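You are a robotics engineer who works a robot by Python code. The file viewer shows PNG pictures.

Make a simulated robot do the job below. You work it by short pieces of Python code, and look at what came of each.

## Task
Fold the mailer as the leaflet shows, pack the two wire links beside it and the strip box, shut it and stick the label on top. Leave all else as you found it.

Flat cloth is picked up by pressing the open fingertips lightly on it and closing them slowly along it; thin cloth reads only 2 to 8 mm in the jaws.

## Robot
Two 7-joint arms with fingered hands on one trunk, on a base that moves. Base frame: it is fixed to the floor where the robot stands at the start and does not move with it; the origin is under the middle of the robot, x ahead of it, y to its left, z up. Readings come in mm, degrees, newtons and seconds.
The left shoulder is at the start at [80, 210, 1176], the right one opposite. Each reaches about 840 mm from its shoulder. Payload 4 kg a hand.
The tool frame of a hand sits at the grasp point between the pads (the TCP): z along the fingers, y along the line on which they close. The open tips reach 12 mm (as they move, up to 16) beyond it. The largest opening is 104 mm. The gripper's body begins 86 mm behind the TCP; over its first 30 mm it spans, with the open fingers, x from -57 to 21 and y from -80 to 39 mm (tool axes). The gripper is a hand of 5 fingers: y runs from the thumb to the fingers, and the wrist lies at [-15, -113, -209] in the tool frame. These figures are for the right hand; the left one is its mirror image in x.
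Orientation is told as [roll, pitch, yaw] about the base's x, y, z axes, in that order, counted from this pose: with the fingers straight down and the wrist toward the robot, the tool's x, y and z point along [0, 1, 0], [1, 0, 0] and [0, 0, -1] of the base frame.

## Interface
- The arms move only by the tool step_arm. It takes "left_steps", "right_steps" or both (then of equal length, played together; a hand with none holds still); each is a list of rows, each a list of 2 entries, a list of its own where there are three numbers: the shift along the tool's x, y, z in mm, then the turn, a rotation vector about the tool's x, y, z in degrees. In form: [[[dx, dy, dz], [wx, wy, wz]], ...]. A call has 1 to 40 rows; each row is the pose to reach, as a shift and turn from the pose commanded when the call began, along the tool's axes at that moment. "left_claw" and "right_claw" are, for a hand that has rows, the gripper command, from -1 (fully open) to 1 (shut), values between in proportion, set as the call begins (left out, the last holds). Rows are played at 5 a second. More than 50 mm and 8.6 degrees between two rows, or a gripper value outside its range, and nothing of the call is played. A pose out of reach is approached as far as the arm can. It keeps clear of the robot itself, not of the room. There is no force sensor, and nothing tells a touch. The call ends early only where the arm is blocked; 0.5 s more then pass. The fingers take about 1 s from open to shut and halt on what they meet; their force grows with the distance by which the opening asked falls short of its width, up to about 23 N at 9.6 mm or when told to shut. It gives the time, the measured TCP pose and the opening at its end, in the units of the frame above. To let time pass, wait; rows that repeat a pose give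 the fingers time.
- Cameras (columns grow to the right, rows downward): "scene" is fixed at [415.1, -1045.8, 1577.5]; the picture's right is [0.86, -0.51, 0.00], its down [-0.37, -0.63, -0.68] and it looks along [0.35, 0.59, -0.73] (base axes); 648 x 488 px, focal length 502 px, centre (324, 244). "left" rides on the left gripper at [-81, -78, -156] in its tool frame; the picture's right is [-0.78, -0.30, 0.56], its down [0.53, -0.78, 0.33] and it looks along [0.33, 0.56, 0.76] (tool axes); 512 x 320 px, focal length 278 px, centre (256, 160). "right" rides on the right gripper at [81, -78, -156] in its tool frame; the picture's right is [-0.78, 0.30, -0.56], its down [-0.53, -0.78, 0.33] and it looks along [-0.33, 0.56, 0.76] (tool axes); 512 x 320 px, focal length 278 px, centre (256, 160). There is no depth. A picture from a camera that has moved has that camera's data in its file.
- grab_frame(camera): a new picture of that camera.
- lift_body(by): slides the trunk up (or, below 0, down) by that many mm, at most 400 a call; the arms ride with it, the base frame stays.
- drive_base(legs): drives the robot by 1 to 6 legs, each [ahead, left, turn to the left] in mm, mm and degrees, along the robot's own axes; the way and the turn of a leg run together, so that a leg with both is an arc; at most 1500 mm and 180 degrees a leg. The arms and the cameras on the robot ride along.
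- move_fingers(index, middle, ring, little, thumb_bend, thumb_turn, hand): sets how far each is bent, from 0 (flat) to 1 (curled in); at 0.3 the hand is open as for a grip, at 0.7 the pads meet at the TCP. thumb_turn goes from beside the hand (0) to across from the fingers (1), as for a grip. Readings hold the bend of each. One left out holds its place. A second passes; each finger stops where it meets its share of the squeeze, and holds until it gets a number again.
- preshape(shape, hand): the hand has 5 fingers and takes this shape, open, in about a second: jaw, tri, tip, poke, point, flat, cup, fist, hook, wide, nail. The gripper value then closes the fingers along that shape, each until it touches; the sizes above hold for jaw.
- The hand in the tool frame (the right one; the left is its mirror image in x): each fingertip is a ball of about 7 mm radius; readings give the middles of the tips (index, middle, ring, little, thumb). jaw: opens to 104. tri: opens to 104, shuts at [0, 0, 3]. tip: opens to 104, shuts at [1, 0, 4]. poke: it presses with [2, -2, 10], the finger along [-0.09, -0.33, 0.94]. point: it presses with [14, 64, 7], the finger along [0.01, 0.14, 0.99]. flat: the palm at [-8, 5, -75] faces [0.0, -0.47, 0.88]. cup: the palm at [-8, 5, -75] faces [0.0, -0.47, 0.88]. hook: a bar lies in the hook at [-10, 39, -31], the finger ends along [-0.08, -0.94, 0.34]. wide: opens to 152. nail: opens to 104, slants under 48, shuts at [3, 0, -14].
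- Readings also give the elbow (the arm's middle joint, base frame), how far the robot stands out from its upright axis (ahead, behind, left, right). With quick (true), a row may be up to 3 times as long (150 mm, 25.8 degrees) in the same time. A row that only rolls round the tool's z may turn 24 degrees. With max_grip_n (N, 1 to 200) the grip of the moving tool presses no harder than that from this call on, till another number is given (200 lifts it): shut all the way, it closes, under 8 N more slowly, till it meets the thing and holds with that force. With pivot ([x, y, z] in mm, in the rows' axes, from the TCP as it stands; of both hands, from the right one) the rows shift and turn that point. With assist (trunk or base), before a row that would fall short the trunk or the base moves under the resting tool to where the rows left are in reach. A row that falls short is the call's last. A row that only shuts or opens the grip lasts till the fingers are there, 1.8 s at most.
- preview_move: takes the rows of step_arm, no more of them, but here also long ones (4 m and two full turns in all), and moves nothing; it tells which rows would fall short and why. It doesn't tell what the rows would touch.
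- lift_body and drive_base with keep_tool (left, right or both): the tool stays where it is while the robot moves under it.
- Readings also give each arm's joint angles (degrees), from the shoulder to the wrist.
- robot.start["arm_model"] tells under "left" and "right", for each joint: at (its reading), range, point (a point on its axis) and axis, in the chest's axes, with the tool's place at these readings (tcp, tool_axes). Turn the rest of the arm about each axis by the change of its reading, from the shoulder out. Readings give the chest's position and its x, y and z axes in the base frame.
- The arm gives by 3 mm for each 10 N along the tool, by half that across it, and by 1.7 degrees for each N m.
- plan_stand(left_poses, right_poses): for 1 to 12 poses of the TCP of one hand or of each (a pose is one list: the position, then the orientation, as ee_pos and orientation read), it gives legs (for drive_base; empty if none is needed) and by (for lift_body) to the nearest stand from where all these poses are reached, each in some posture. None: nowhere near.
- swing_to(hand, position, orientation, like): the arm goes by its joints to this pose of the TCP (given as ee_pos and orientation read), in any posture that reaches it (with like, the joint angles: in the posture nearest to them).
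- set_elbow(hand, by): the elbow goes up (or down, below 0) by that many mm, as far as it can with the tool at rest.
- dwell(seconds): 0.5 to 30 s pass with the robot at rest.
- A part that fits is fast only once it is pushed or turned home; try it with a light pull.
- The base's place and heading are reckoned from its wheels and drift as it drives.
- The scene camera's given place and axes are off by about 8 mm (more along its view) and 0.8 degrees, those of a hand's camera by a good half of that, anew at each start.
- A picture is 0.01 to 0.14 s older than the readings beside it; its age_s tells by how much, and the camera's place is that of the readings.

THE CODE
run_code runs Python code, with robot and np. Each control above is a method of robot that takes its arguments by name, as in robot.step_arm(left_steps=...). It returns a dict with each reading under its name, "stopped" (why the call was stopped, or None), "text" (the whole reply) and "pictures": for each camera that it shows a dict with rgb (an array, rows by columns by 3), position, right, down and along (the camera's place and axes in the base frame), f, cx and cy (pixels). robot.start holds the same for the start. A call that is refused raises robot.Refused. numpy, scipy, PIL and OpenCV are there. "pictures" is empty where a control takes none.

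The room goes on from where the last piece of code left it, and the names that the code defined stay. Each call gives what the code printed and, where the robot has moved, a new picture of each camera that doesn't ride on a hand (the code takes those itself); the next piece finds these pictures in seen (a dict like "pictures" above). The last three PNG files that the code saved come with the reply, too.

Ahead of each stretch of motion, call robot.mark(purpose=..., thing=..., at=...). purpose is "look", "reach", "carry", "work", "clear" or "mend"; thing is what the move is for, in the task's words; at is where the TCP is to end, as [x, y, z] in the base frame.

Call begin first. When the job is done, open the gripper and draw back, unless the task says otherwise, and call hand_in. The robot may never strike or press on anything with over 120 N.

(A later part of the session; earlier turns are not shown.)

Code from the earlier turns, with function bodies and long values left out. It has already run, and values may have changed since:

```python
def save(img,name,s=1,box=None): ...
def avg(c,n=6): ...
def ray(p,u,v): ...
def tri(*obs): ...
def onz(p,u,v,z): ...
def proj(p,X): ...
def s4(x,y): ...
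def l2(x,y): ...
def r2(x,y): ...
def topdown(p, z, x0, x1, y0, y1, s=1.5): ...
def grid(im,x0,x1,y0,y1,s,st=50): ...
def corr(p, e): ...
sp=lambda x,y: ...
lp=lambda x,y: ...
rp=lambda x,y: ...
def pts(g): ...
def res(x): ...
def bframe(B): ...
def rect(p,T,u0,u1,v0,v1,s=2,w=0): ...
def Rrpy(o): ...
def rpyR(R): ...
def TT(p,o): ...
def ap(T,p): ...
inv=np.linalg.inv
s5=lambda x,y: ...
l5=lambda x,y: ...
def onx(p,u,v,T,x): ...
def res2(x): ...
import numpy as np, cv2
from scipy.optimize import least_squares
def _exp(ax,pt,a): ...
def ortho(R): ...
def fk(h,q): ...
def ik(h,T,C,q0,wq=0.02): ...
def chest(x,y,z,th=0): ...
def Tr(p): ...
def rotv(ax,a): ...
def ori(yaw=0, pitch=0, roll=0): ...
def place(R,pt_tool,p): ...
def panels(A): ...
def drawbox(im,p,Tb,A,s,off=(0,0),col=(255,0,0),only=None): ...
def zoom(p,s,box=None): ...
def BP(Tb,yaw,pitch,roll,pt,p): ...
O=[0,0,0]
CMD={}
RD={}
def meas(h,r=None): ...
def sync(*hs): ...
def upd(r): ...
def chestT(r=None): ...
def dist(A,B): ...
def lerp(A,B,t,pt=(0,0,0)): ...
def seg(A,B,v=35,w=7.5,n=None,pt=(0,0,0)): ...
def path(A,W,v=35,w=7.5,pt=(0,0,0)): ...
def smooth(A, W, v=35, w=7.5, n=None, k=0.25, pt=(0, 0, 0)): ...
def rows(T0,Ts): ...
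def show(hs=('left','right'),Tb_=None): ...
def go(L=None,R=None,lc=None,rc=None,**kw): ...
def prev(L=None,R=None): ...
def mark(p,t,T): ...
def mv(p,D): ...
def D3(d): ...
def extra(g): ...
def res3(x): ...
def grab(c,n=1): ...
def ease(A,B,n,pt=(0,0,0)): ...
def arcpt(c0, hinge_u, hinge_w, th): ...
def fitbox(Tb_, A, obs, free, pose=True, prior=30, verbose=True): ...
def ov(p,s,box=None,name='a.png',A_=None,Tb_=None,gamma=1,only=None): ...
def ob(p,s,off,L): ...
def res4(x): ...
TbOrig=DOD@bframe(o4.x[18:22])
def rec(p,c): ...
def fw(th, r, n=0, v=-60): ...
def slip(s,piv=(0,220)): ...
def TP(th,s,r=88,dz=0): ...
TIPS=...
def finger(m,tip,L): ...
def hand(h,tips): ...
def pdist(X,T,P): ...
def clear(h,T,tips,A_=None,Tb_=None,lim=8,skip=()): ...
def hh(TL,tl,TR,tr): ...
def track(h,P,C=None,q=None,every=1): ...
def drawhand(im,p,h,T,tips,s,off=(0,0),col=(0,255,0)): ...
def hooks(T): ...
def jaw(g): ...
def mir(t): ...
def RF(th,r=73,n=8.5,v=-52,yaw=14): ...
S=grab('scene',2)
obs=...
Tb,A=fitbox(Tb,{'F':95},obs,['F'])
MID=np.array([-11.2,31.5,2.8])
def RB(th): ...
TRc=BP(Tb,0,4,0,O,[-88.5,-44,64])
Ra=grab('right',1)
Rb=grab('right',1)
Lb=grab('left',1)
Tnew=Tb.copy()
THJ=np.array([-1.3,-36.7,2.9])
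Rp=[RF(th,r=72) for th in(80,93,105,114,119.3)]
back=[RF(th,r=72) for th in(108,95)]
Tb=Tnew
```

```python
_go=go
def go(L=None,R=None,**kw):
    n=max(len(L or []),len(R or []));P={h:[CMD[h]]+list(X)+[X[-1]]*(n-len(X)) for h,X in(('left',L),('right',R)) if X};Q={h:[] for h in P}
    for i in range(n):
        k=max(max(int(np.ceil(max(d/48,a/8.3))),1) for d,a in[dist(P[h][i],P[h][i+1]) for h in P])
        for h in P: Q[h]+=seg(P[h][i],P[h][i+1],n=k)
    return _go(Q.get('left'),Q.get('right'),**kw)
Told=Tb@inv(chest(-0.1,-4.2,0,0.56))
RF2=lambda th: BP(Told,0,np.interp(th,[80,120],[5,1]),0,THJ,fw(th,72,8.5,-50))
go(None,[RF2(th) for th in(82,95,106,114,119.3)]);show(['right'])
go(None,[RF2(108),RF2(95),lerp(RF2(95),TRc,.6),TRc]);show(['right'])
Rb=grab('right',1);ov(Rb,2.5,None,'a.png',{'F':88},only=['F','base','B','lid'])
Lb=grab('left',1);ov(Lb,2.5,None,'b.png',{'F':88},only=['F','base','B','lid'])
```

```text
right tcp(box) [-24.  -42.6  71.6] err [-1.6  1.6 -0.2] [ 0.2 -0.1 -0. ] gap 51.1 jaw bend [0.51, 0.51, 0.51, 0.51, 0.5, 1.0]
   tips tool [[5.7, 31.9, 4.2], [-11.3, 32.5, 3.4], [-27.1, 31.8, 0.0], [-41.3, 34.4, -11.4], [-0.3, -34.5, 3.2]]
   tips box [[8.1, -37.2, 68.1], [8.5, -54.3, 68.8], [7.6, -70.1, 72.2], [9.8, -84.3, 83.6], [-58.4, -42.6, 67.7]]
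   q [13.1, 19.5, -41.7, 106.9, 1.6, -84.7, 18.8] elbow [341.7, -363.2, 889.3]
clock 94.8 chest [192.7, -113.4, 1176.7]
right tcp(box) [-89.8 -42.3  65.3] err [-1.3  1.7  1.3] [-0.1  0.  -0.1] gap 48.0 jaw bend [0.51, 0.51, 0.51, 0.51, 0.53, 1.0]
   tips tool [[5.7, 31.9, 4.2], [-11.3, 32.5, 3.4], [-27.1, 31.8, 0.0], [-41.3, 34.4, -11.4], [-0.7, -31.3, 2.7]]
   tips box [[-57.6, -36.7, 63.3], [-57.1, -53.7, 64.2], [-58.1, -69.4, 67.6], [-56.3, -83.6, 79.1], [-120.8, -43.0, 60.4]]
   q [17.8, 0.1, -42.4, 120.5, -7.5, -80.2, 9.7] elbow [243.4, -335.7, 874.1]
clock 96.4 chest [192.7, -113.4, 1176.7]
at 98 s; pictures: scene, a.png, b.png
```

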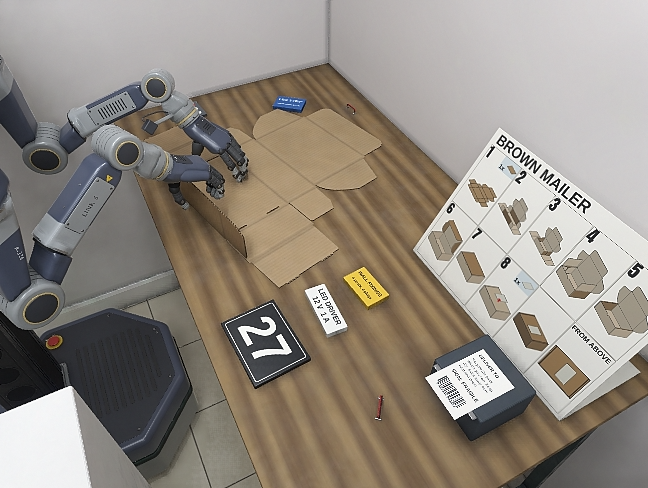

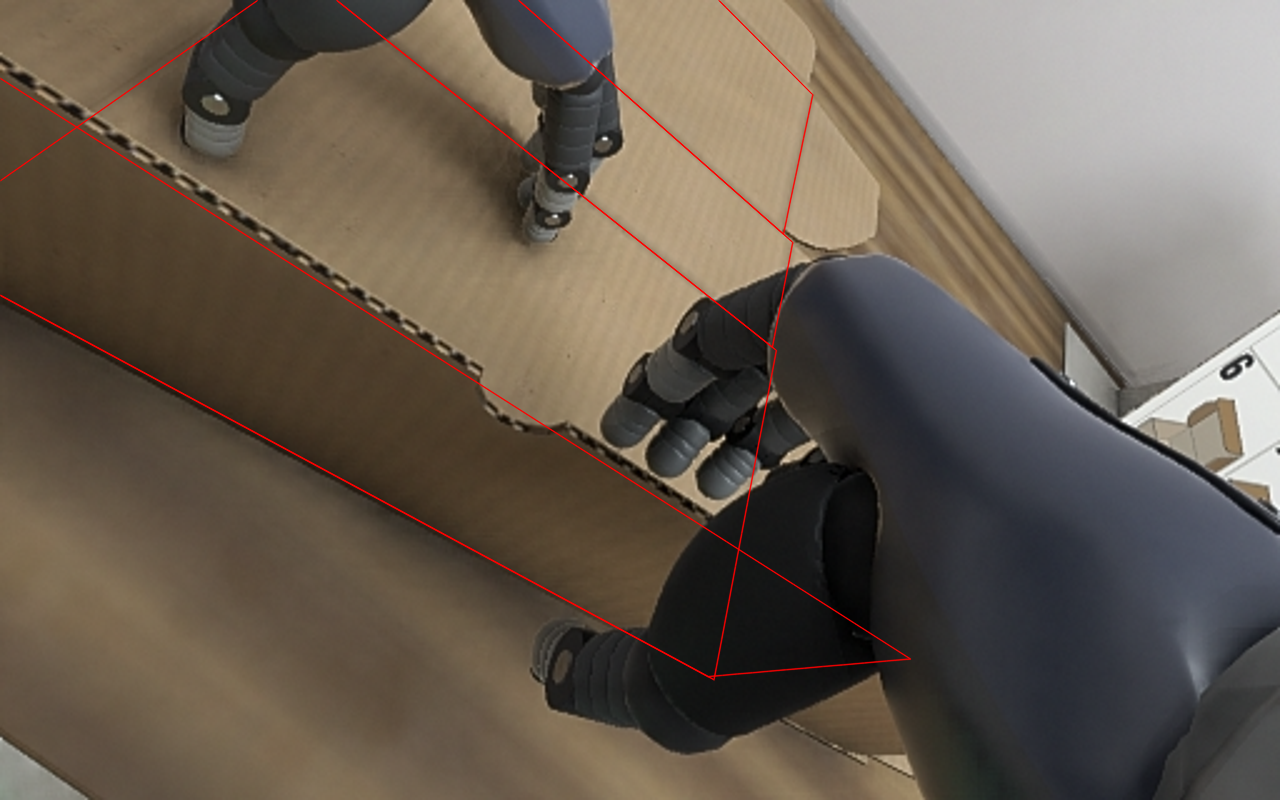

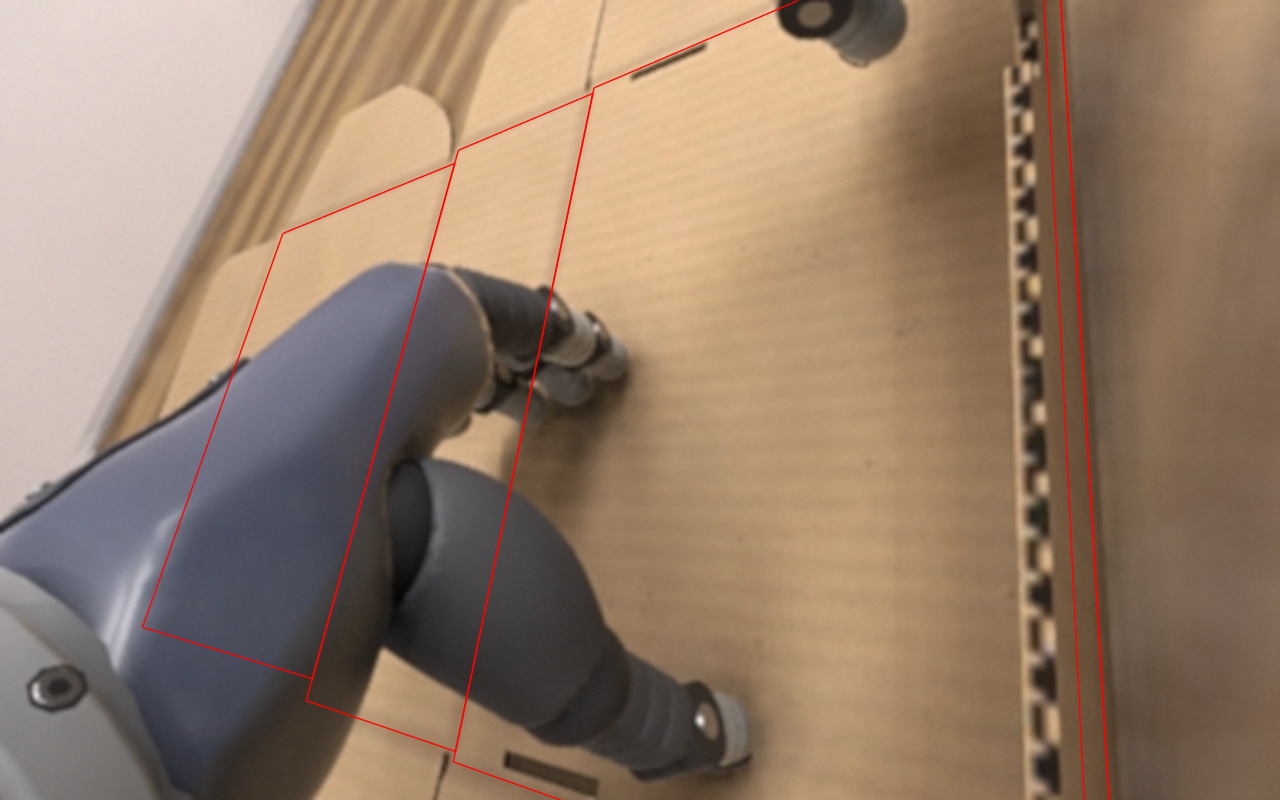

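```python
lib=open('lib.py').read().replace("TH=2.6","TH=2.8").replace("I=Tr([0,0,TH/2]);hz=[0,0,0]","I=Tr([0,0,TH/2]);hz=TH/2")
lib=lib.replace("[-86.5,0,0],g('F')","[-86.5,0,hz],g('F')").replace("[86.5,0,0],g('B')","[86.5,0,hz],g('B')")
lib=lib[:lib.index('def grab(')]
open('lib.py','w').write(lib);exec(lib)
Tb,A=fitbox(Tb,{'F':91},[(Rb,'F',(-174.2,11.1),480/2.5,372/2.5),(Rb,'F',(-174.2,-11.1),566/2.5,429/2.5),(Lb,'F',(-174.2,11.1),1018/2.5,68/2.5)],['F'],pose=False)
EDGE=-223.5
def tilt(T,phi): return TbOrig@_exp([0,-1,0],[EDGE,0,0],phi)@inv(TbOrig)@T
TbE=TbOrig@chest(-185,10,0,0)
TIPS['push']=[[7,96,-19],[-11,98,-17],[-29,96,-21],[-46,82,-37],[0,-60,2]]
a_t=np.array([0,.75,.66]);a_t/=np.linalg.norm(a_t);x_t=np.array([1.,0,0]);Ft=np.stack([a_t,x_t,np.cross(a_t,x_t)],1)
def fingerori(hd,dip,rho,h='right'):
    a=np.array([np.cos(np.radians(dip))*np.cos(np.radians(hd)),np.cos(np.radians(dip))*np.sin(np.radians(hd)),-np.sin(np.radians(dip))])
    x=np.array([0,0,1.])-a*a[2];x/=np.linalg.norm(x)
    x=rotv(a,rho)@x
    if h=='left': x=-x
    return np.stack([a,x,np.cross(a,x)],1)@Ft.T
def bw(th,r,n,v):
    t=np.radians(th);n=n+1.4;return np.array([86.5+r*np.cos(t)+n*np.sin(t),v,2.8+r*np.sin(t)-n*np.cos(t)])
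IDX=np.array(TIPS['push'][0],float)
C=chestT()
for tips in['push','wide']:
  IDX=np.array(TIPS[tips][0],float);print(tips)
  for phi,th,hd,dip,rho in[(24,-7,90,8,20),(24,-7,90,14,35),(0,30,90,14,25),(0,60,92,18,10),(0,90,92,22,-10),(0,116,90,22,-35),(0,116,85,28,-35)]:
    Tt=tilt(TbE,phi);T=place(TbOrig[:3,:3]@fingerori(hd,dip,rho),IDX,ap(Tt,bw(th,72,8.6,-112)))
    q,e,J=ik('right',T,C,np.array([40,30,-60,80,90,-100,-60.]))
    print(phi,th,clear('right',T,tips,{'F':89,'B':th},Tt,lim=5),round(e,1),q.round(0),J[3].round(0),J[5].round(0))
TLt=BP(TbE,0,0,0,O,[-12,-10,10])
for phi in(0,12,24):
    T=tilt(TLt,phi);q,e,J=ik('left',T,C,np.array(RD['r']['left_joint angles']));print(phi,round(e,1),q.round(0),J[3].round(0),J[5].round(0),clear('left',T,'jaw',{'F':89},tilt(TbE,phi)))
print(clear('left',TLt,'jaw',{'F':89,'B':117},TbE,lim=15))
```

```text
shift [0. 0. 0.] {'F': 90.9} res [ 5.   0.2  4.4 -0.6  0.3 -1. ]
push
24 -7 {'B': ('index', -3.7), 'eBR': ('knuckle', -11.3)} 0.0 [  46.   44.  -59.   38.  117. -109.   -2.] [ 378. -489.  954.] [ 657. -550.  862.]
24 -7 {'B': ('index', -5.8), 'eBR': ('knuckle', -12.2)} 0.0 [  50.   43.  -60.   48.  116. -106.   20.] [ 361. -495.  951.] [ 652. -546.  893.]
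0 30 {'B': ('index', -5.5), 'eBR': ('knuckle', -12.8), 'table': ('little', -9.2)} 0.0 [  43.   44.  -57.   35.  112. -107.    1.] [ 386. -484.  955.] [ 663. -547.  857.]
0 60 {'B': ('index', -4.0), 'eBR': ('index', -9.4), 'dR': ('index', 4.4)} 0.0 [  51.   44.  -62.   50.  108. -106.   -5.] [ 362. -500.  955.] [ 656. -542.  906.]
0 90 {'B': ('index', -1.0), 'eBR': ('index', -1.9), 'dR': ('index', 3.6)} 0.0 [  60.   41.  -65.   64.  101. -106.  -17.] [ 330. -505.  946.] [ 629. -534.  941.]
0 116 {'B': ('indextip', -0.0), 'eBR': ('index', 1.6)} 0.0 [  67.   35.  -65.   73.   92. -105.  -39.] [ 298. -490.  928.] [ 596. -531.  944.]
0 116 {'B': ('indextip', -0.0), 'eBR': ('index', 1.0), 'dR': ('index', 4.1)} 0.0 [  72.   32.  -65.   83.   85. -105.  -31.] [ 281. -478.  918.] [ 574. -519.  971.]
wide
24 -7 {'B': ('index', -2.0), 'eBR': ('index', -9.0)} 0.0 [  41.   45.  -56.   32.  117. -109.   -4.] [ 395. -482.  959.] [ 671. -545.  858.]
24 -7 {'B': ('index', -3.2), 'eBR': ('index', -10.3)} 0.0 [  46.   44.  -58.   43.  115. -106.   18.] [ 376. -490.  954.] [ 664. -542.  885.]
0 30 {'B': ('index', -2.8), 'eBR': ('index', -10.9), 'table': ('little', -9.5), 'driver': ('wrist', 1.0)} 0.0 [  38.   46.  -55.   28.  112. -107.   -2.] [ 404. -476.  961.] [ 676. -542.  851.]
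0 60 {'B': ('index', -1.3), 'eBR': ('index', -3.2), 'dR': ('index', 3.8)} 0.0 [  47.   45.  -60.   46.  108. -106.   -6.] [ 378. -495.  958.] [ 670. -537.  903.]
0 90 {'B': ('indextip', -0.0), 'eBR': ('index', 1.7)} 0.0 [  56.   42.  -62.   62.  101. -105.  -17.] [ 343. -502.  948.] [ 643. -527.  942.]
0 116 {'B': ('indextip', -0.0), 'eBR': ('index', 3.8)} 0.0 [  64.   36.  -63.   73.   92. -104.  -38.] [ 309. -488.  929.] [ 607. -522.  949.]
0 116 {'B': ('indextip', -0.0), 'eBR': ('index', 3.7)} 0.0 [  66.   31.  -60.   82.   84. -105.  -29.] [ 294. -471.  916.] [ 586. -511.  976.]
0 0.0 [-31.   2. -27. 109. -30. -88.  52.] [280. 105. 876.] [ 413. -134.  999.] {'base': ('middletip', -4.0), 'F': ('thumb', 6.6), 'table': ('middletip', -1.2)}
12 0.0 [-31.  -5. -33. 110. -46. -80.  60.] [251. 127. 880.] [ 370. -132.  976.] {'base': ('middletip', -4.0), 'F': ('thumb', 6.6)}
24 0.0 [-24. -13. -42. 107. -65. -71.  70.] [216. 142. 888.] [ 332. -129.  945.] {'base': ('middletip', -4.0), 'F': ('thumb', 6.6)}
{'base': ('middletip', -4.0), 'F': ('thumb', 6.6), 'lid': ('knuckle', 12.2), 'table': ('middletip', -1.2)}
at 98 s; pictures: none, as the robot has not moved
```

```python
TbE=TbOrig@chest(-188.5,8,0,0)
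sync('right')
TRg=BP(Tb,0,2,0,O,[-90,-44,64])
n=10;ts=[0.5-0.5*np.cos(np.pi*(i+1)/n) for i in range(n)]
Rp=[lerp(Tb,TbE,t)@inv(Tb)@TRg for t in ts]
Lup=Tr([0,0,35])@CMD['left']
Lend=BP(TbE,-35,0,0,O,[15,95,45])
Lp=[lerp(Tb,TbE,t)@lerp(inv(Tb)@Lup,inv(TbE)@Lend,t) for t in ts]
for t,a,b in zip(ts,Lp,Rp): print(clear('left',a,'jaw',{'F':89},lerp(Tb,TbE,t)),hh(a,'jaw',b,'shut'))
prev(Lp,Rp)
```

```text
{} (41, 'cam', 'cam')
{} (39, 'cam', 'cam')
{} (37, 'cam', 'cam')
{} (35, 'cam', 'cam')
{} (32, 'cam', 'cam')
{} (31, 'cam', 'cam')
{} (29, 'cam', 'cam')
{} (29, 'cam', 'cam')
{} (29, 'cam', 'cam')
{} (29, 'cam', 'cam')
left every row is in reach
left fingertips at the last pose, as now bent (base frame): [[597.0, -94.0, 824.0], [608.0, -81.0, 822.0], [619.0, -69.0, 826.0], [626.0, -55.0, 845.0], [510.0, -19.0, 824.0]]
right every row is in reach
right fingertips at the last pose, as now bent (base frame): [[475.0, -183.0, 840.0], [474.0, -200.0, 840.0], [473.0, -216.0, 844.0], [474.0, -231.0, 856.0], [411.0, -185.0, 838.0]]
at 101 s; pictures: scene
```

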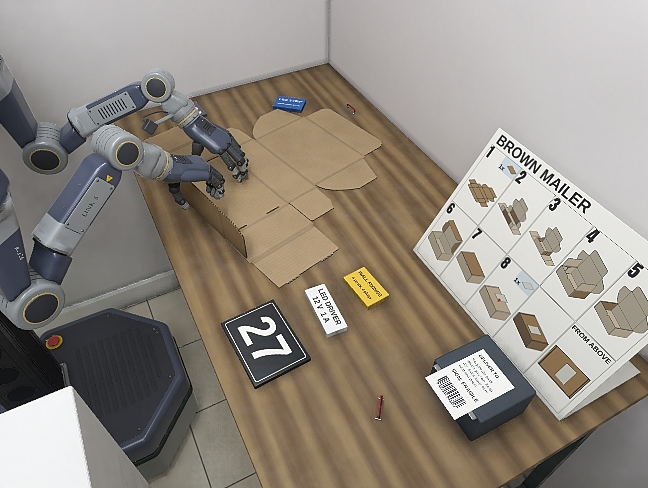

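```python
Lend=BP(TbE,-38,0,0,O,[15,112,45])
Lp=[lerp(Tb,TbE,t)@lerp(inv(Tb)@Lup,inv(TbE)@Lend,t) for t in ts]
mark('work','mailer',Rp[-1])
go(seg(CMD['left'],Lup,n=4),[TRg]*4,rc=1);show(['right'])
go(Lp,Rp);Tb=TbE.copy();show()
Rb=grab('right',1);ov(Rb,2.5,None,'a.png',{'F':89})
Lb=grab('left',1);ov(Lb,2.5,None,'b.png',{'F':89})
S=grab('scene',2);ov(S,4,(70,110,400,350),'c.png',{'F':89})
```

```text
right tcp(box) [-89.1 -42.5  63.5] err [ 0.9  1.5 -0.5] [ 0.1 -0.  -0.2] gap 12.9 jaw bend [0.64, 0.64, 0.64, 0.62, 0.66, 1.0]
   tips tool [[5.6, 14.0, 3.7], [-11.5, 14.9, 4.2], [-27.9, 16.2, 0.6], [-42.7, 19.7, -11.9], [-0.3, -14.5, 4.1]]
   tips box [[-75.0, -37.0, 60.3], [-74.1, -54.1, 59.8], [-73.0, -70.5, 63.4], [-69.9, -85.3, 76.0], [-103.4, -42.8, 58.9]]
   q [17.7, 2.1, -42.3, 119.8, -5.9, -82.8, 10.4] elbow [255.4, -337.6, 873.7]
clock 102.4 chest [195.4, -113.3, 1175.9]
left tcp(box) [ 13.9 113.9  45.4] err [-1.1  1.9  0.4] [-0.3 -0.3 -0.1] gap 96.2 jaw bend [0.32, 0.3, 0.3, 0.31, 0.33, 0.97]
   tips tool [[-6.3, 57.8, 1.9], [11.1, 59.2, 4.2], [26.8, 60.2, -0.1], [43.3, 56.3, -20.0], [-0.4, -60.6, 2.1]]
   tips box [[55.5, 73.3, 43.9], [67.4, 86.1, 41.6], [77.8, 97.8, 45.9], [84.9, 113.3, 65.7], [-34.0, 151.0, 42.9]]
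   q [-5.1, -7.7, -3.3, 124.5, 17.4, -83.7, -26.8] elbow [224.1, 102.0, 882.2]
right tcp(box) [-90.5 -44.   60.9] err [-0.5  0.  -3.1] [ 0.  -0.1  0. ] gap 0.0 jaw bend [0.69, 0.71, 0.71, 0.72, 0.7, 1.0]
   tips tool [[6.0, 5.9, 4.5], [-11.1, 5.7, 2.1], [-27.6, 3.3, -0.2], [-42.5, 2.3, -12.6], [0.6, -6.5, 3.6]]
   tips box [[-84.4, -38.0, 56.6], [-84.7, -55.1, 59.0], [-87.2, -71.6, 61.2], [-88.7, -86.5, 73.6], [-96.9, -43.4, 57.1]]
   q [3.8, -39.0, -50.3, 134.8, -50.0, -71.3, 31.4] elbow [61.5, -317.0, 949.2]
clock 105.2 chest [192.9, -113.5, 1175.3]
at 108 s; pictures: scene, a.png, b.png, c.png
```

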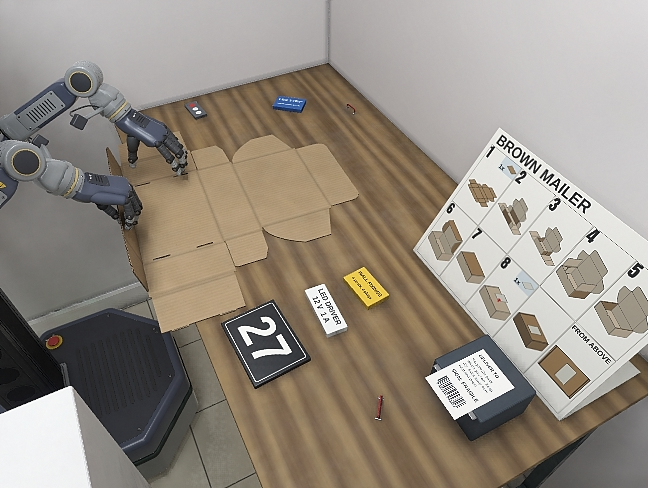

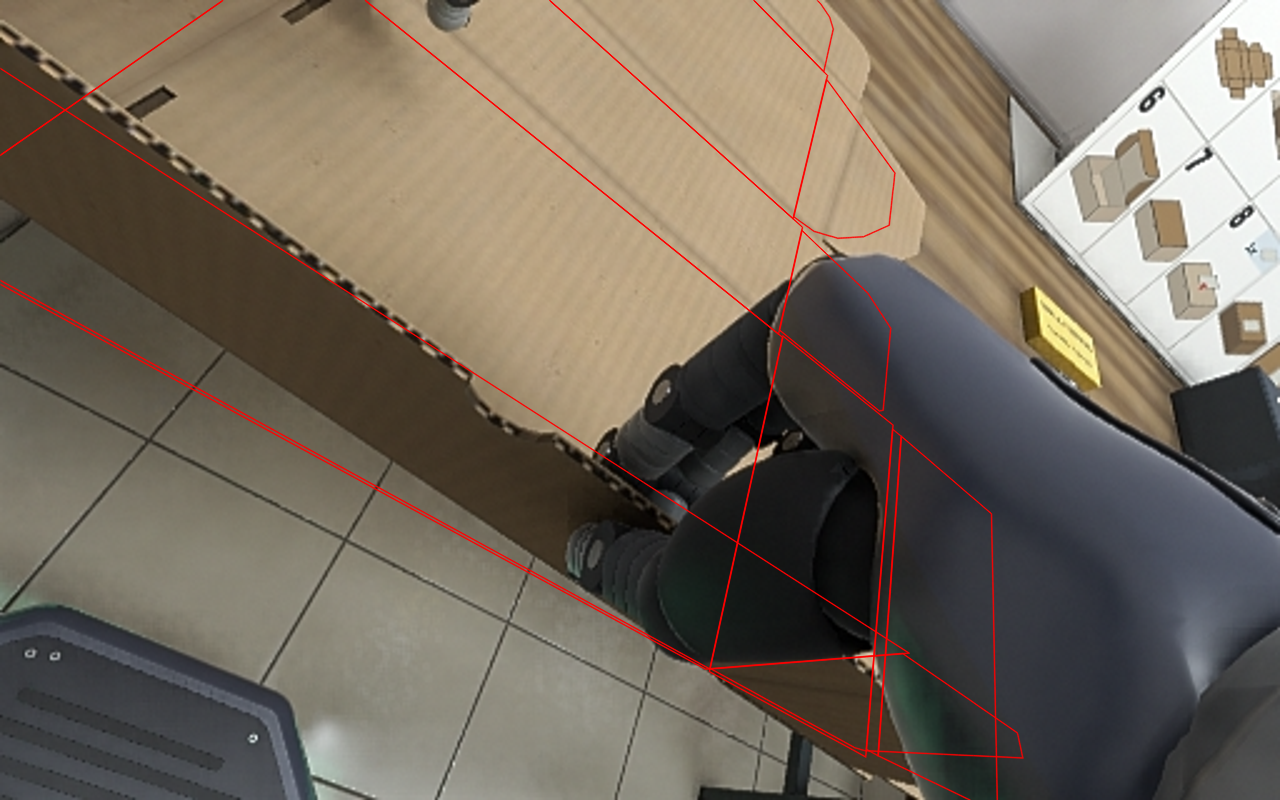

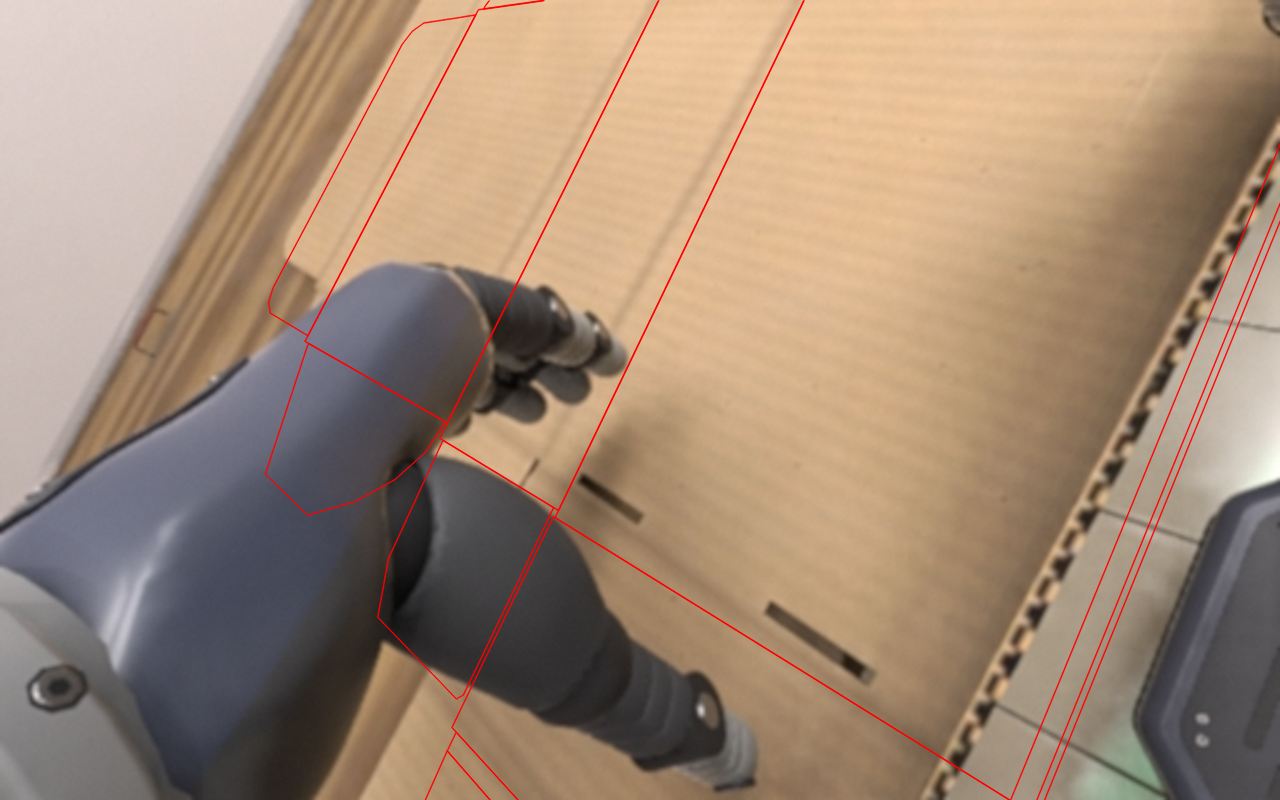

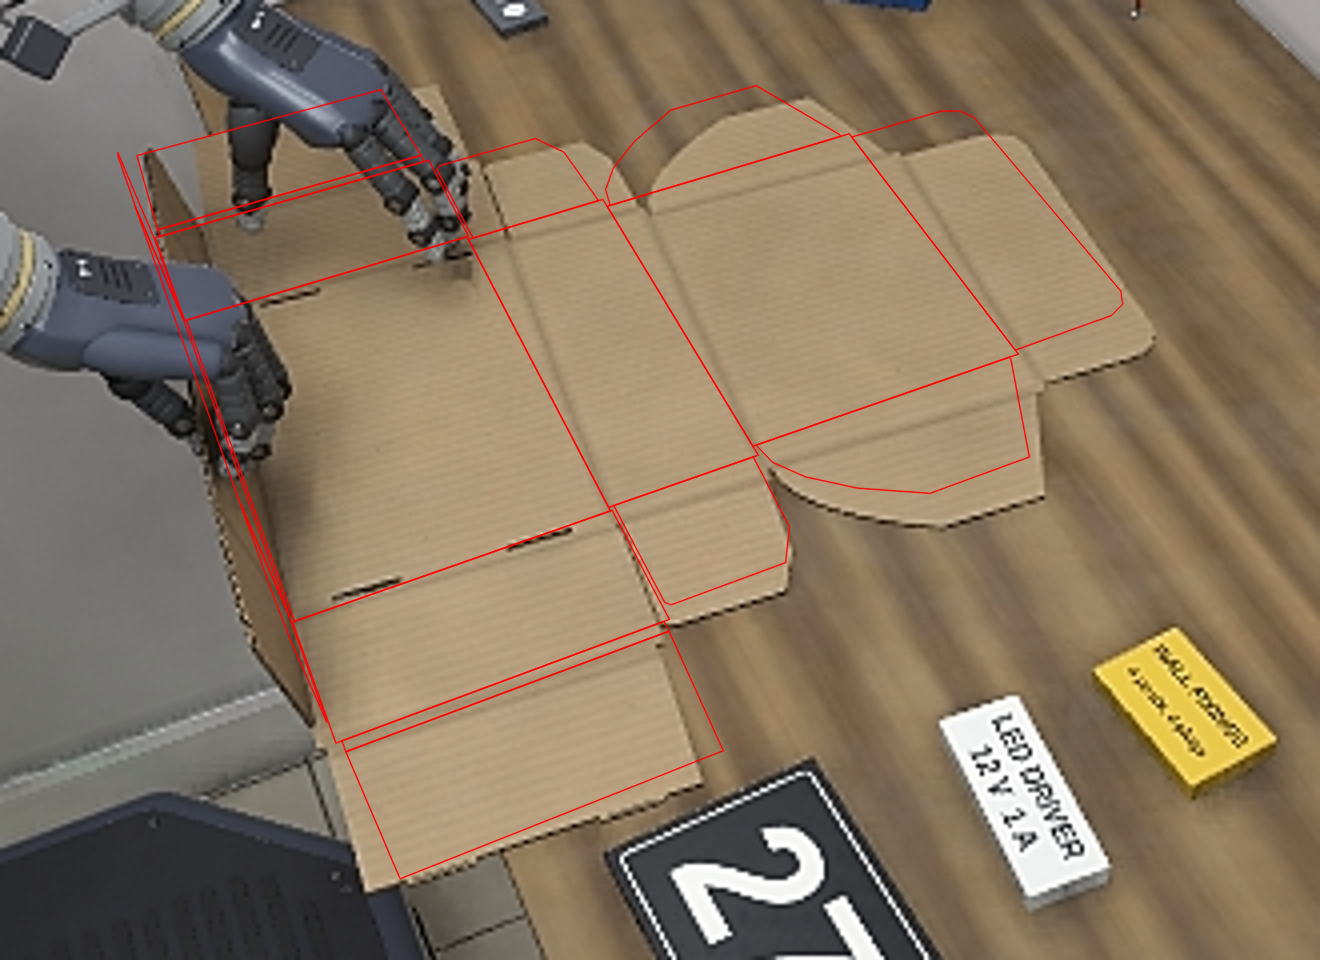

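```python
def fitbox2(Tb_,A,obs,free,tiltfree=True,phi0=0):
    def mk(x):
        B=dict(A);B.update({k:x[4+i] for i,k in enumerate(free)});T=Tb_@chest(x[0],x[1],0,x[2]);return T,tilt(T,x[3] if tiltfree else phi0),B
    x0=np.r_[0,0,0,phi0,[A.get(k,0) for k in free]]
    def f(x):
        _,T,B=mk(x);Pn=panels(B);r=[]
        for o_ in obs:
            p,n,uv,a,b=o_[:5];w=o_[5] if len(o_)>5 else 0
            r+=list(proj(p,ap(T@Pn[n][0],[uv[0],uv[1],w]))-[a,b])
        return np.r_[r,(x-x0)/np.r_[100,100,30,30,[30]*len(free)]]
    s=least_squares(f,x0,loss='soft_l1');T,Tt,B=mk(s.x)
    print('shift',s.x[:3].round(2),'tilt',s.x[3].round(1),{k:round(float(B[k]),1) for k in free},'res',s.fun[:2*len(obs)].round(1));return T,s.x[3],B
obs=ob(S,4,(70,110),[('base',(-45.7,-127),367,589),('base',(45.7,-127),540,539),('base',(-45.7,127),290,298),('iR',(-80,-313.6),366,891),('iR',(80,-313.6),703,783),('dR',(310,-201),1045,495),('dL',(310,201),807,98),('iL',(80,313.6),435,86)])
obs+=ob(Lb,2.5,(0,0),[('base',(-45.7,127),820,643),('base',(45.7,127),611,499)])
obs+=[(Rb,'F',(-174.2,11.1),470/2.5,380/2.5),(Rb,'F',(-174.2,-11.1),554/2.5,437/2.5),(S,'eFR',(-157,-212),70+253/4,110+650/4),(S,'eFL',(-157,212),70+150/4,110+150/4)]
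T1,ph,A=fitbox2(TbE,{'F':85},obs,['F','B'])
print(inv(TbOrig)@T1)
ov(S,4,(70,110,400,350),'c.png',A,tilt(T1,ph))
```

```text
shift [ 8.71 -8.07 -4.42] tilt 0.1 {'F': 82.2, 'B': 0.2} res [ 0.4  0.5 -0.2  0.6 -0.1  0.4  1.1  0.2 -0.4 -0.2 -0.4 -0.1 -0.2  0.1 -0.7  0.1  0.5 -1.9  0.5 -1.1 -0.9 -2.  -0.6  0.2  0.9  0.5 -0.6 -0.8]
[[   1.      0.08    0.   -179.79]
 [  -0.08    1.      0.     -0.07]
 [   0.      0.      1.      0.  ]
 [   0.      0.      0.      1.  ]]
at 108 s; pictures: c.png
```

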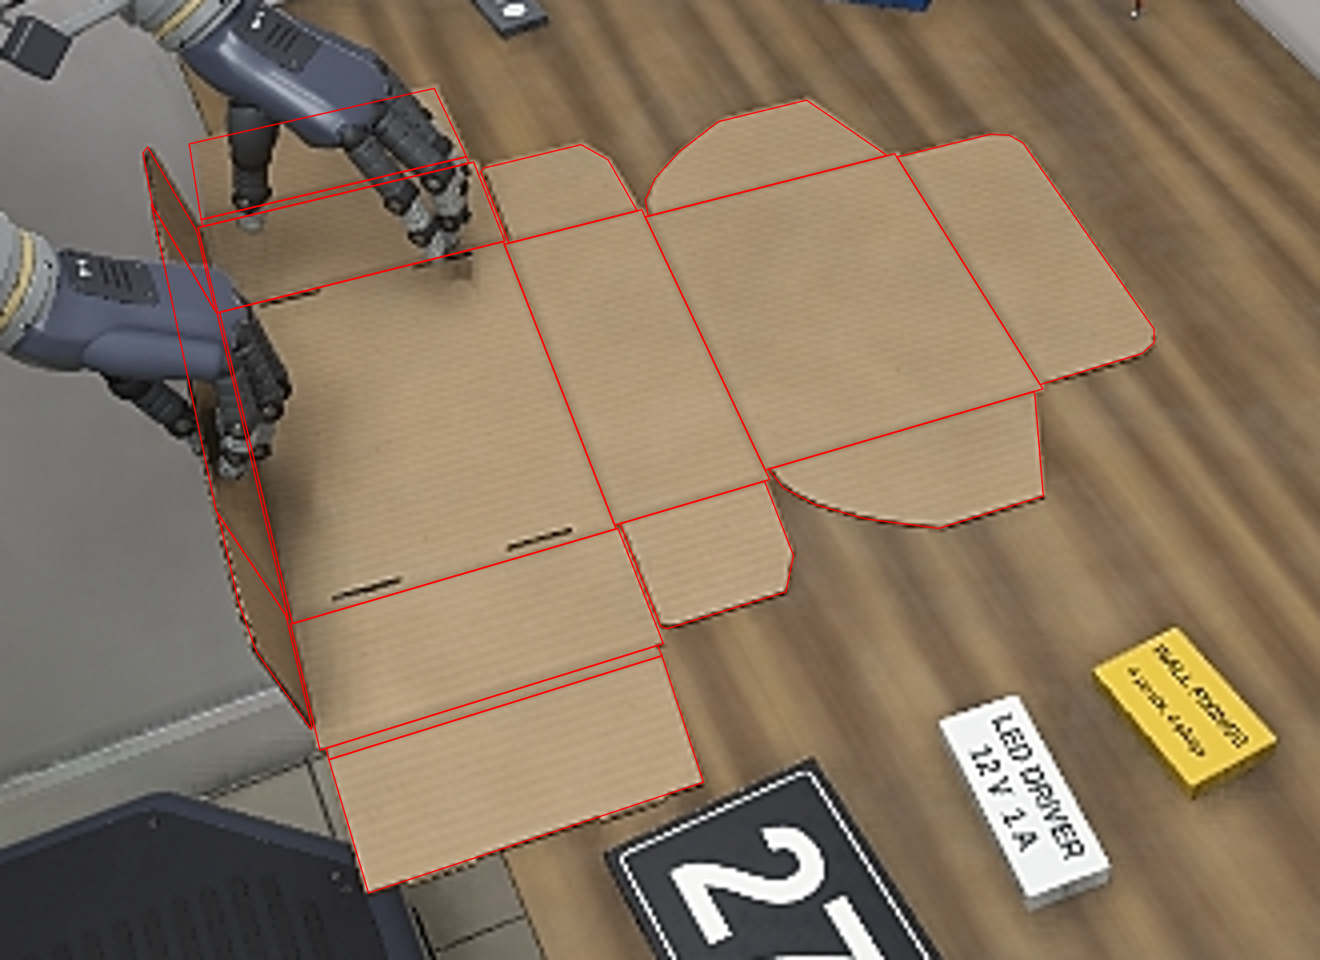

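```python
Tb=T1.copy()
G=Tr([0,0,2])@CMD['right']
piv=G[:3,3]
T2=Tr(TbOrig[:3,:3]@[-9,-2,0])@_exp([0,0,1],piv,6)@G
go(None,seg(CMD['right'],T2,n=3));show(['right'])
mark('clear','mailer front wall',Tr([0,0,55])@T2)
go(None,[T2,T2,T2,Tr([0,0,15])@T2,Tr([0,-5,45])@T2],rc=0);show(['right'])
S=grab('scene',2);ov(S,4,(70,110,400,350),'c.png',A)
Lb=grab('left',1);ov(Lb,2.5,None,'b.png',A)
Rb=grab('right',1);ov(Rb,2.5,None,'a.png',A)
```

```text
right tcp(box) [-105.3  -45.7   63.5] err [-0.8  0.4 -2.5] [ 0.  -0.1  0.2] gap 0.0 jaw bend [0.68, 0.71, 0.71, 0.72, 0.7, 1.0]
   tips tool [[5.1, 6.6, 5.3], [-10.6, 5.7, 3.3], [-26.8, 1.6, -0.7], [-43.7, 0.6, -13.4], [-0.4, -5.6, 3.3]]
   tips box [[-99.6, -39.5, 58.4], [-97.6, -55.1, 60.4], [-98.8, -71.8, 64.3], [-97.2, -88.7, 76.9], [-110.6, -47.1, 60.0]]
   q [-0.8, -40.8, -45.4, 137.2, -45.2, -68.5, 25.9] elbow [52.7, -336.9, 959.0]
clock 111.4 chest [192.8, -113.7, 1175.3]
right tcp(box) [-104.   -52.   108.5] err [-0.3 -0.9 -2.5] [-0.1 -0.1  0.2] gap 51.1 jaw bend [0.5, 0.5, 0.5, 0.5, 0.51, 1.0]
   tips tool [[4.0, 33.1, 3.3], [-11.9, 33.0, 3.4], [-27.0, 32.5, 0.9], [-41.9, 34.8, -13.1], [0.1, -34.3, 3.1]]
   tips box [[-72.2, -42.0, 106.4], [-69.3, -57.6, 106.3], [-67.1, -72.6, 108.8], [-62.6, -86.8, 122.9], [-137.6, -58.2, 104.1]]
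   q [4.6, -36.1, -56.7, 143.8, -48.3, -81.0, 20.7] elbow [77.3, -321.0, 943.0]
clock 114.4 chest [193.0, -113.6, 1175.8]
at 118 s; pictures: scene, c.png, b.png, a.png
```

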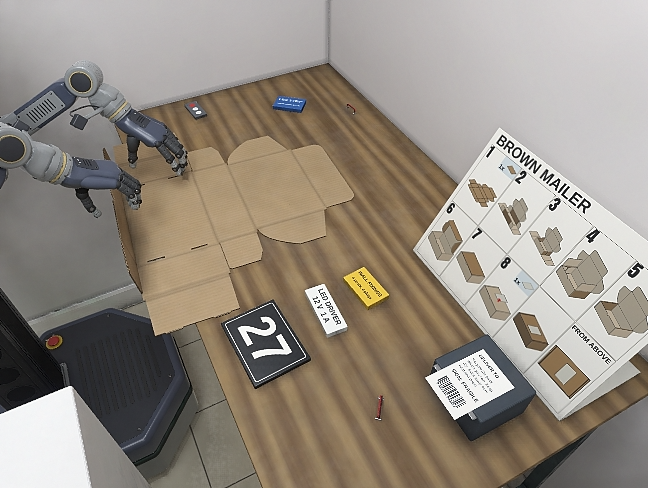

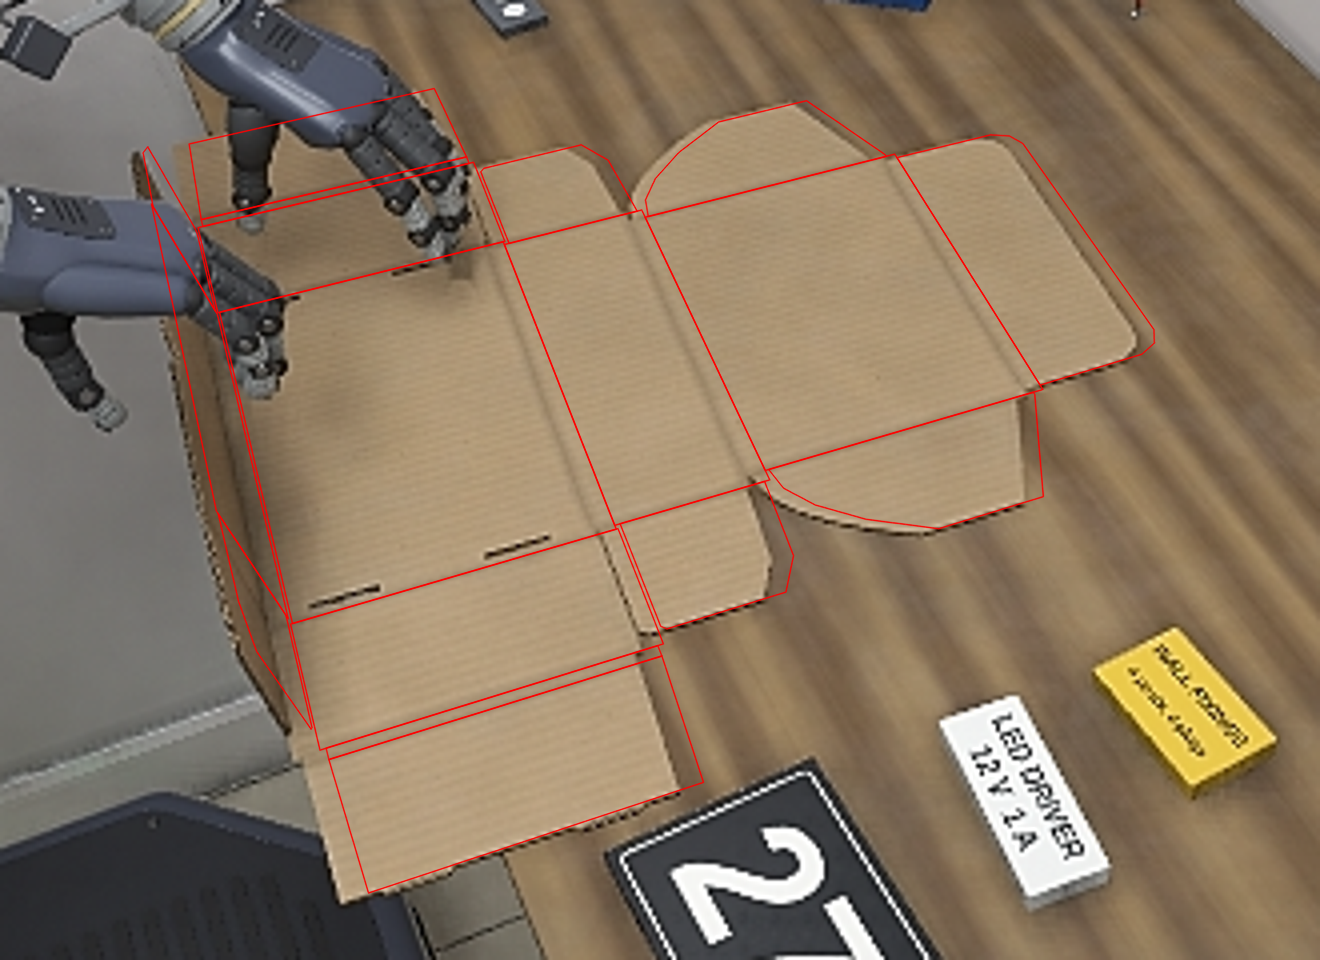

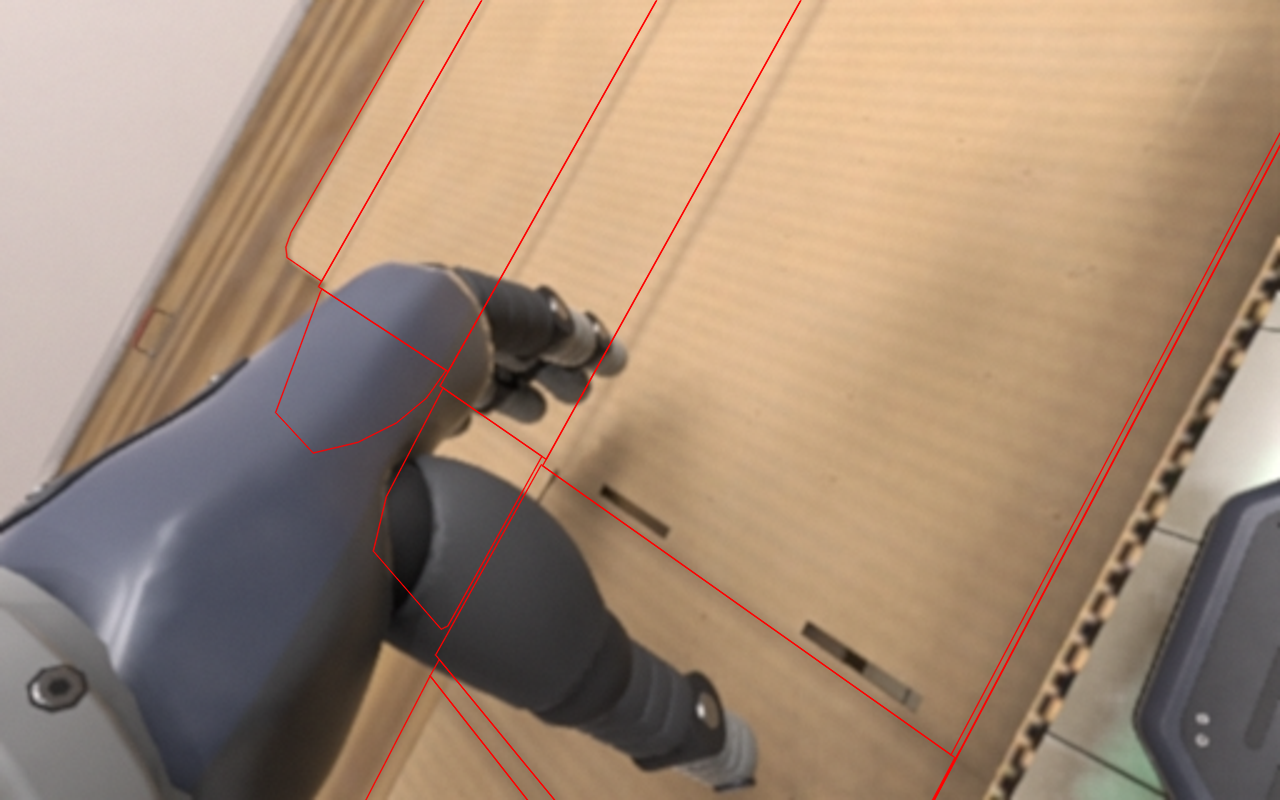

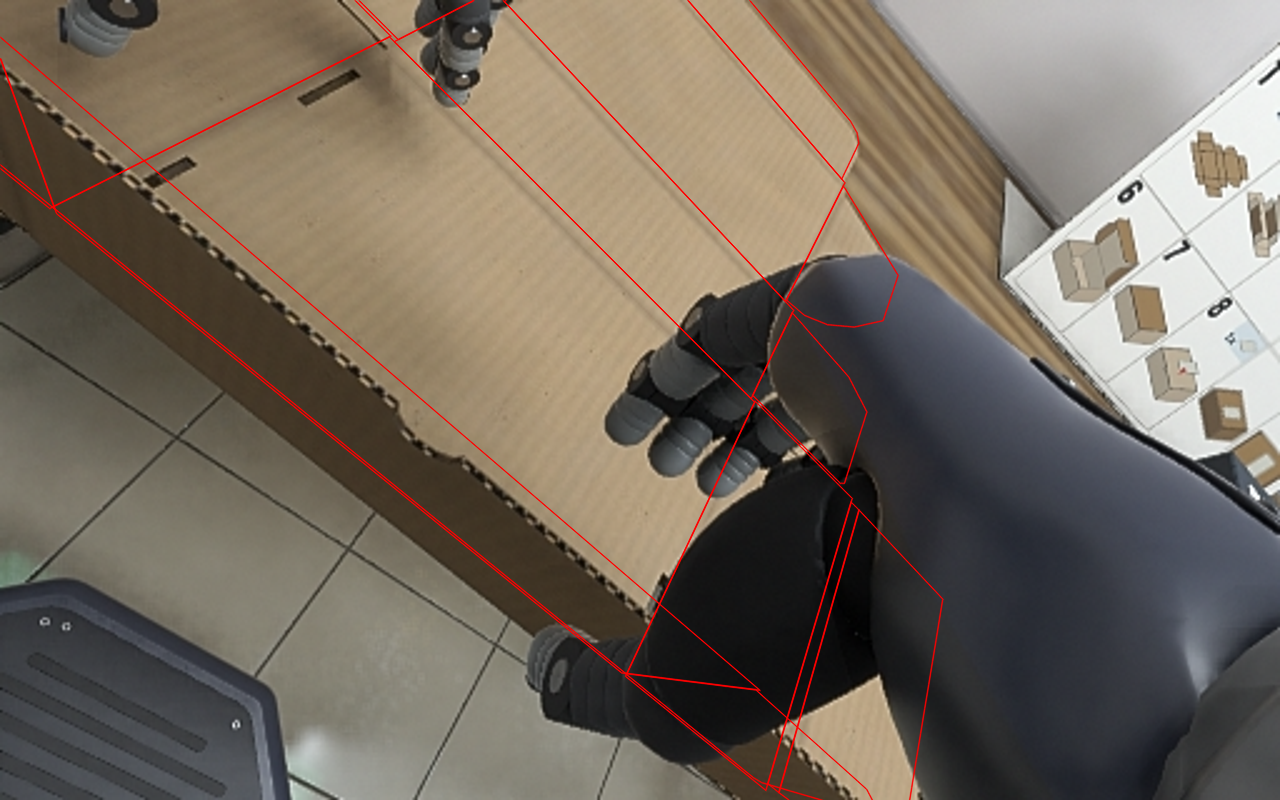

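```python
CMD['right']=Tr([-0.3,0,-1.8])@CMD['right']
obs=ob(S,4,(70,110),[('base',(-45.7,-127),345,597),('base',(45.7,-127),517,547),('iR',(-80,-313.6),341,903),('iR',(80,-313.6),679,792),('dR',(310,-201),1024,502),('dL',(310,201),794,102)])
obs+=ob(Lb,2.5,(0,0),[('base',(-45.7,127),861,666),('base',(45.7,127),634,511)])+ob(Rb,2.5,(0,0),[('base',(45.7,127),329,87)])
obs+=[(Rb,'F',(-174.2,11.1),397/2.5,406/2.5),(Rb,'F',(-174.2,-11.1),461/2.5,461/2.5),(S,'eFL',(-157,212),70+136/4,110+153/4)]
Tb,A=fitbox(Tb,{'F':83},obs,['F']);print(inv(TbOrig)@Tb)
print('edge in box frame',ap(inv(Tb)@TbOrig,[[EDGE,v,0] for v in(-250,0,250)]))
TLt=BP(Tb,-12,0,0,O,[-14.5,-12,8.5])
IDW=np.array(TIPS['wide'][0],float)
KEY=[(22,-7,88,6,22),(17,8,88,8,22),(11,26,89,11,20),(5,44,90,14,15),(0,60,91,17,8),(0,75,92,20,0),(0,90,92,22,-12),(0,104,91,23,-25),(0,114,90,24,-35)]
def RBk(phi,th,hd,dip,rho,r=72,n=8.6,v=-113):
    return place(Tb[:3,:3]@fingerori(hd,dip,rho),IDW,ap(tilt(Tb,phi),bw(th,r,n,v)))
for k in KEY:
    T=RBk(*k);print(k[:2],clear('right',T,'wide',{'F':83,'B':k[1]},tilt(Tb,k[0]),lim=6),clear('left',tilt(TLt,k[0]),'jaw',{'F':83,'B':k[1]},tilt(Tb,k[0]),skip=('base','table'),lim=12))
Tin=RBk(22,-7,88,6,22,n=24)
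Tout=Tr(Tb[:3,:3]@[0,-120,12])@Tin
print(clear('right',Tin,'wide',{'F':83,'B':-7},tilt(Tb,22)),clear('right',Tout,'wide',{'F':83,'B':0},tilt(Tb,0),lim=20),clear('right',Tout,'wide',{'F':83,'B':-7},tilt(Tb,22),lim=20),clear('right',Tout,'jaw',{'F':83,'B':0},tilt(Tb,0),lim=20))
print(ap(inv(Tb),Tout[:3,3]),rpyR(Tout[:3,:3]),dist(CMD['right'],Tout))
Rp=smooth(CMD['right'],[Tr([0,-60,25])@CMD['right'],Tr([0,0,50])@lerp(CMD['right'],Tout,0.55),Tout],w=8)
print(len(Rp));prev(None,Rp+seg(Tout,Tin)+path(Tin,[RBk(*k) for k in KEY]))
track('right',Rp,every=3);
```

```text
shift [-12.06  -1.47   0.06] {'F': 85.8} res [ 0.3  0.7  0.3  0.6  1.1 -0.   0.   0.1  0.1  0.3 -1.1  0.7  0.3 -2.8  1.1 -1.3 -1.   0.  -1.2 -0.9 -0.4 -0.6 -0.5 -0.6]
[[   1.      0.08    0.   -191.93]
 [  -0.08    1.      0.     -0.61]
 [   0.      0.      1.      0.  ]
 [   0.      0.      0.      1.  ]]
edge in box frame [[ -12.51 -251.07    0.  ]
 [ -31.52   -1.8     0.  ]
 [ -50.54  247.48    0.  ]]
(22, -7) {'B': ('index', -2.1), 'eBR': ('index', -9.4), 'table': ('littletip', -3.4), 'plate': ('wrist', -8.8)} {'F': ('thumbtip', 5.7)}
(17, 8) {'B': ('index', -2.2), 'eBR': ('index', -10.2), 'table': ('littletip', 1.0), 'plate': ('wrist', 4.5)} {'F': ('thumbtip', 5.7)}
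(11, 26) {'B': ('index', -2.3), 'eBR': ('index', -8.7), 'table': ('littletip', 5.1)} {'F': ('thumbtip', 5.7)}
(5, 44) {'B': ('index', -2.0), 'eBR': ('index', -6.1), 'dR': ('index', 6.0)} {'F': ('thumbtip', 5.7)}
(0, 60) {'B': ('index', -1.5), 'lid': ('index', 6.0), 'eBR': ('index', -3.7), 'dR': ('index', 4.5)} {'F': ('thumbtip', 5.7)}
(0, 75) {'B': ('index', -0.2), 'lid': ('index', 5.8), 'eBR': ('index', -0.4), 'dR': ('index', 4.3)} {'F': ('thumbtip', 5.7)}
(0, 90) {'B': ('indextip', -0.0), 'eBR': ('index', 1.5), 'dR': ('index', 5.7)} {'F': ('thumbtip', 5.7)}
(0, 104) {'B': ('indextip', 0.0), 'eBR': ('index', 2.7)} {'F': ('thumbtip', 5.7)}
(0, 114) {'B': ('indextip', 0.0), 'eBR': ('index', 3.6)} {'F': ('thumbtip', 5.7)}
{'eBR': ('index', 5.1), 'table': ('knuckle', -15.0), 'plate': ('wrist', -23.6)} {'table': ('littletip', -6.3), 'plate': ('knuckle', -15.0)} {'eBR': ('indextip', 14.4), 'table': ('littletip', -6.3), 'plate': ('knuckle', -15.0)} {'table': ('knuckle', -3.9), 'plate': ('knuckle', -15.0)}
[  90.38 -281.67   73.36] [102.87  18.94  39.88] (np.float64(297.4125391044096), np.float64(103.70333910419394))
15
right right hand would fall short: row 1, 2, 3, 4, 5, 6, 7, 8, 9, 10, 11, 12, 13, 14, 15, 16, 17, 18, 19, 20, 21, 22, 23, 24, 25, 26, 27, 28, 29, 30, 31, 32, 33 (row 1: the arm would meet the robot's body; short by 29.0 mm and 0.0 degrees; another posture of the arm reaches the last pose; with assist the robot looks for a place from which the rows are in reach)
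right fingertips at the last pose, as now bent (base frame): [[541.0, -307.0, 839.0], [550.0, -314.0, 826.0], [560.0, -321.0, 817.0], [576.0, -333.0, 815.0], [501.0, -360.0, 833.0]]
   right 0 e 10.5 [  7. -35. -54. 147. -44. -83.  15.] elb [  79. -309.  936.] wr [ 317. -234. 1103.]
   right 3 e 0.2 [  40.   -6.  -23.  145.   28. -115.   -2.] elb [ 218. -298.  880.] wr [ 381. -371. 1122.]
   right 6 e 0.0 [ -83.  -30.  103.  121.   74. -100.   17.] elb [ 213. -469.  915.] wr [ 457. -473. 1091.]
   right 9 e 0.0 [ -94.  -38.  109.   91.   95. -100.    9.] elb [ 243. -508.  937.] wr [ 526. -567. 1018.]
   right 12 e 6.9 [-107.  -56.   90.   53.  132.  -99.   -8.] elb [ 298. -572. 1007.] wr [ 575. -644.  914.]
   right 14 e 59.9 [-107.  -52.   90.   42.  138. -107.   -7.] elb [ 296. -562.  993.] wr [ 546. -669.  866.]
at 120 s; pictures: scene
```

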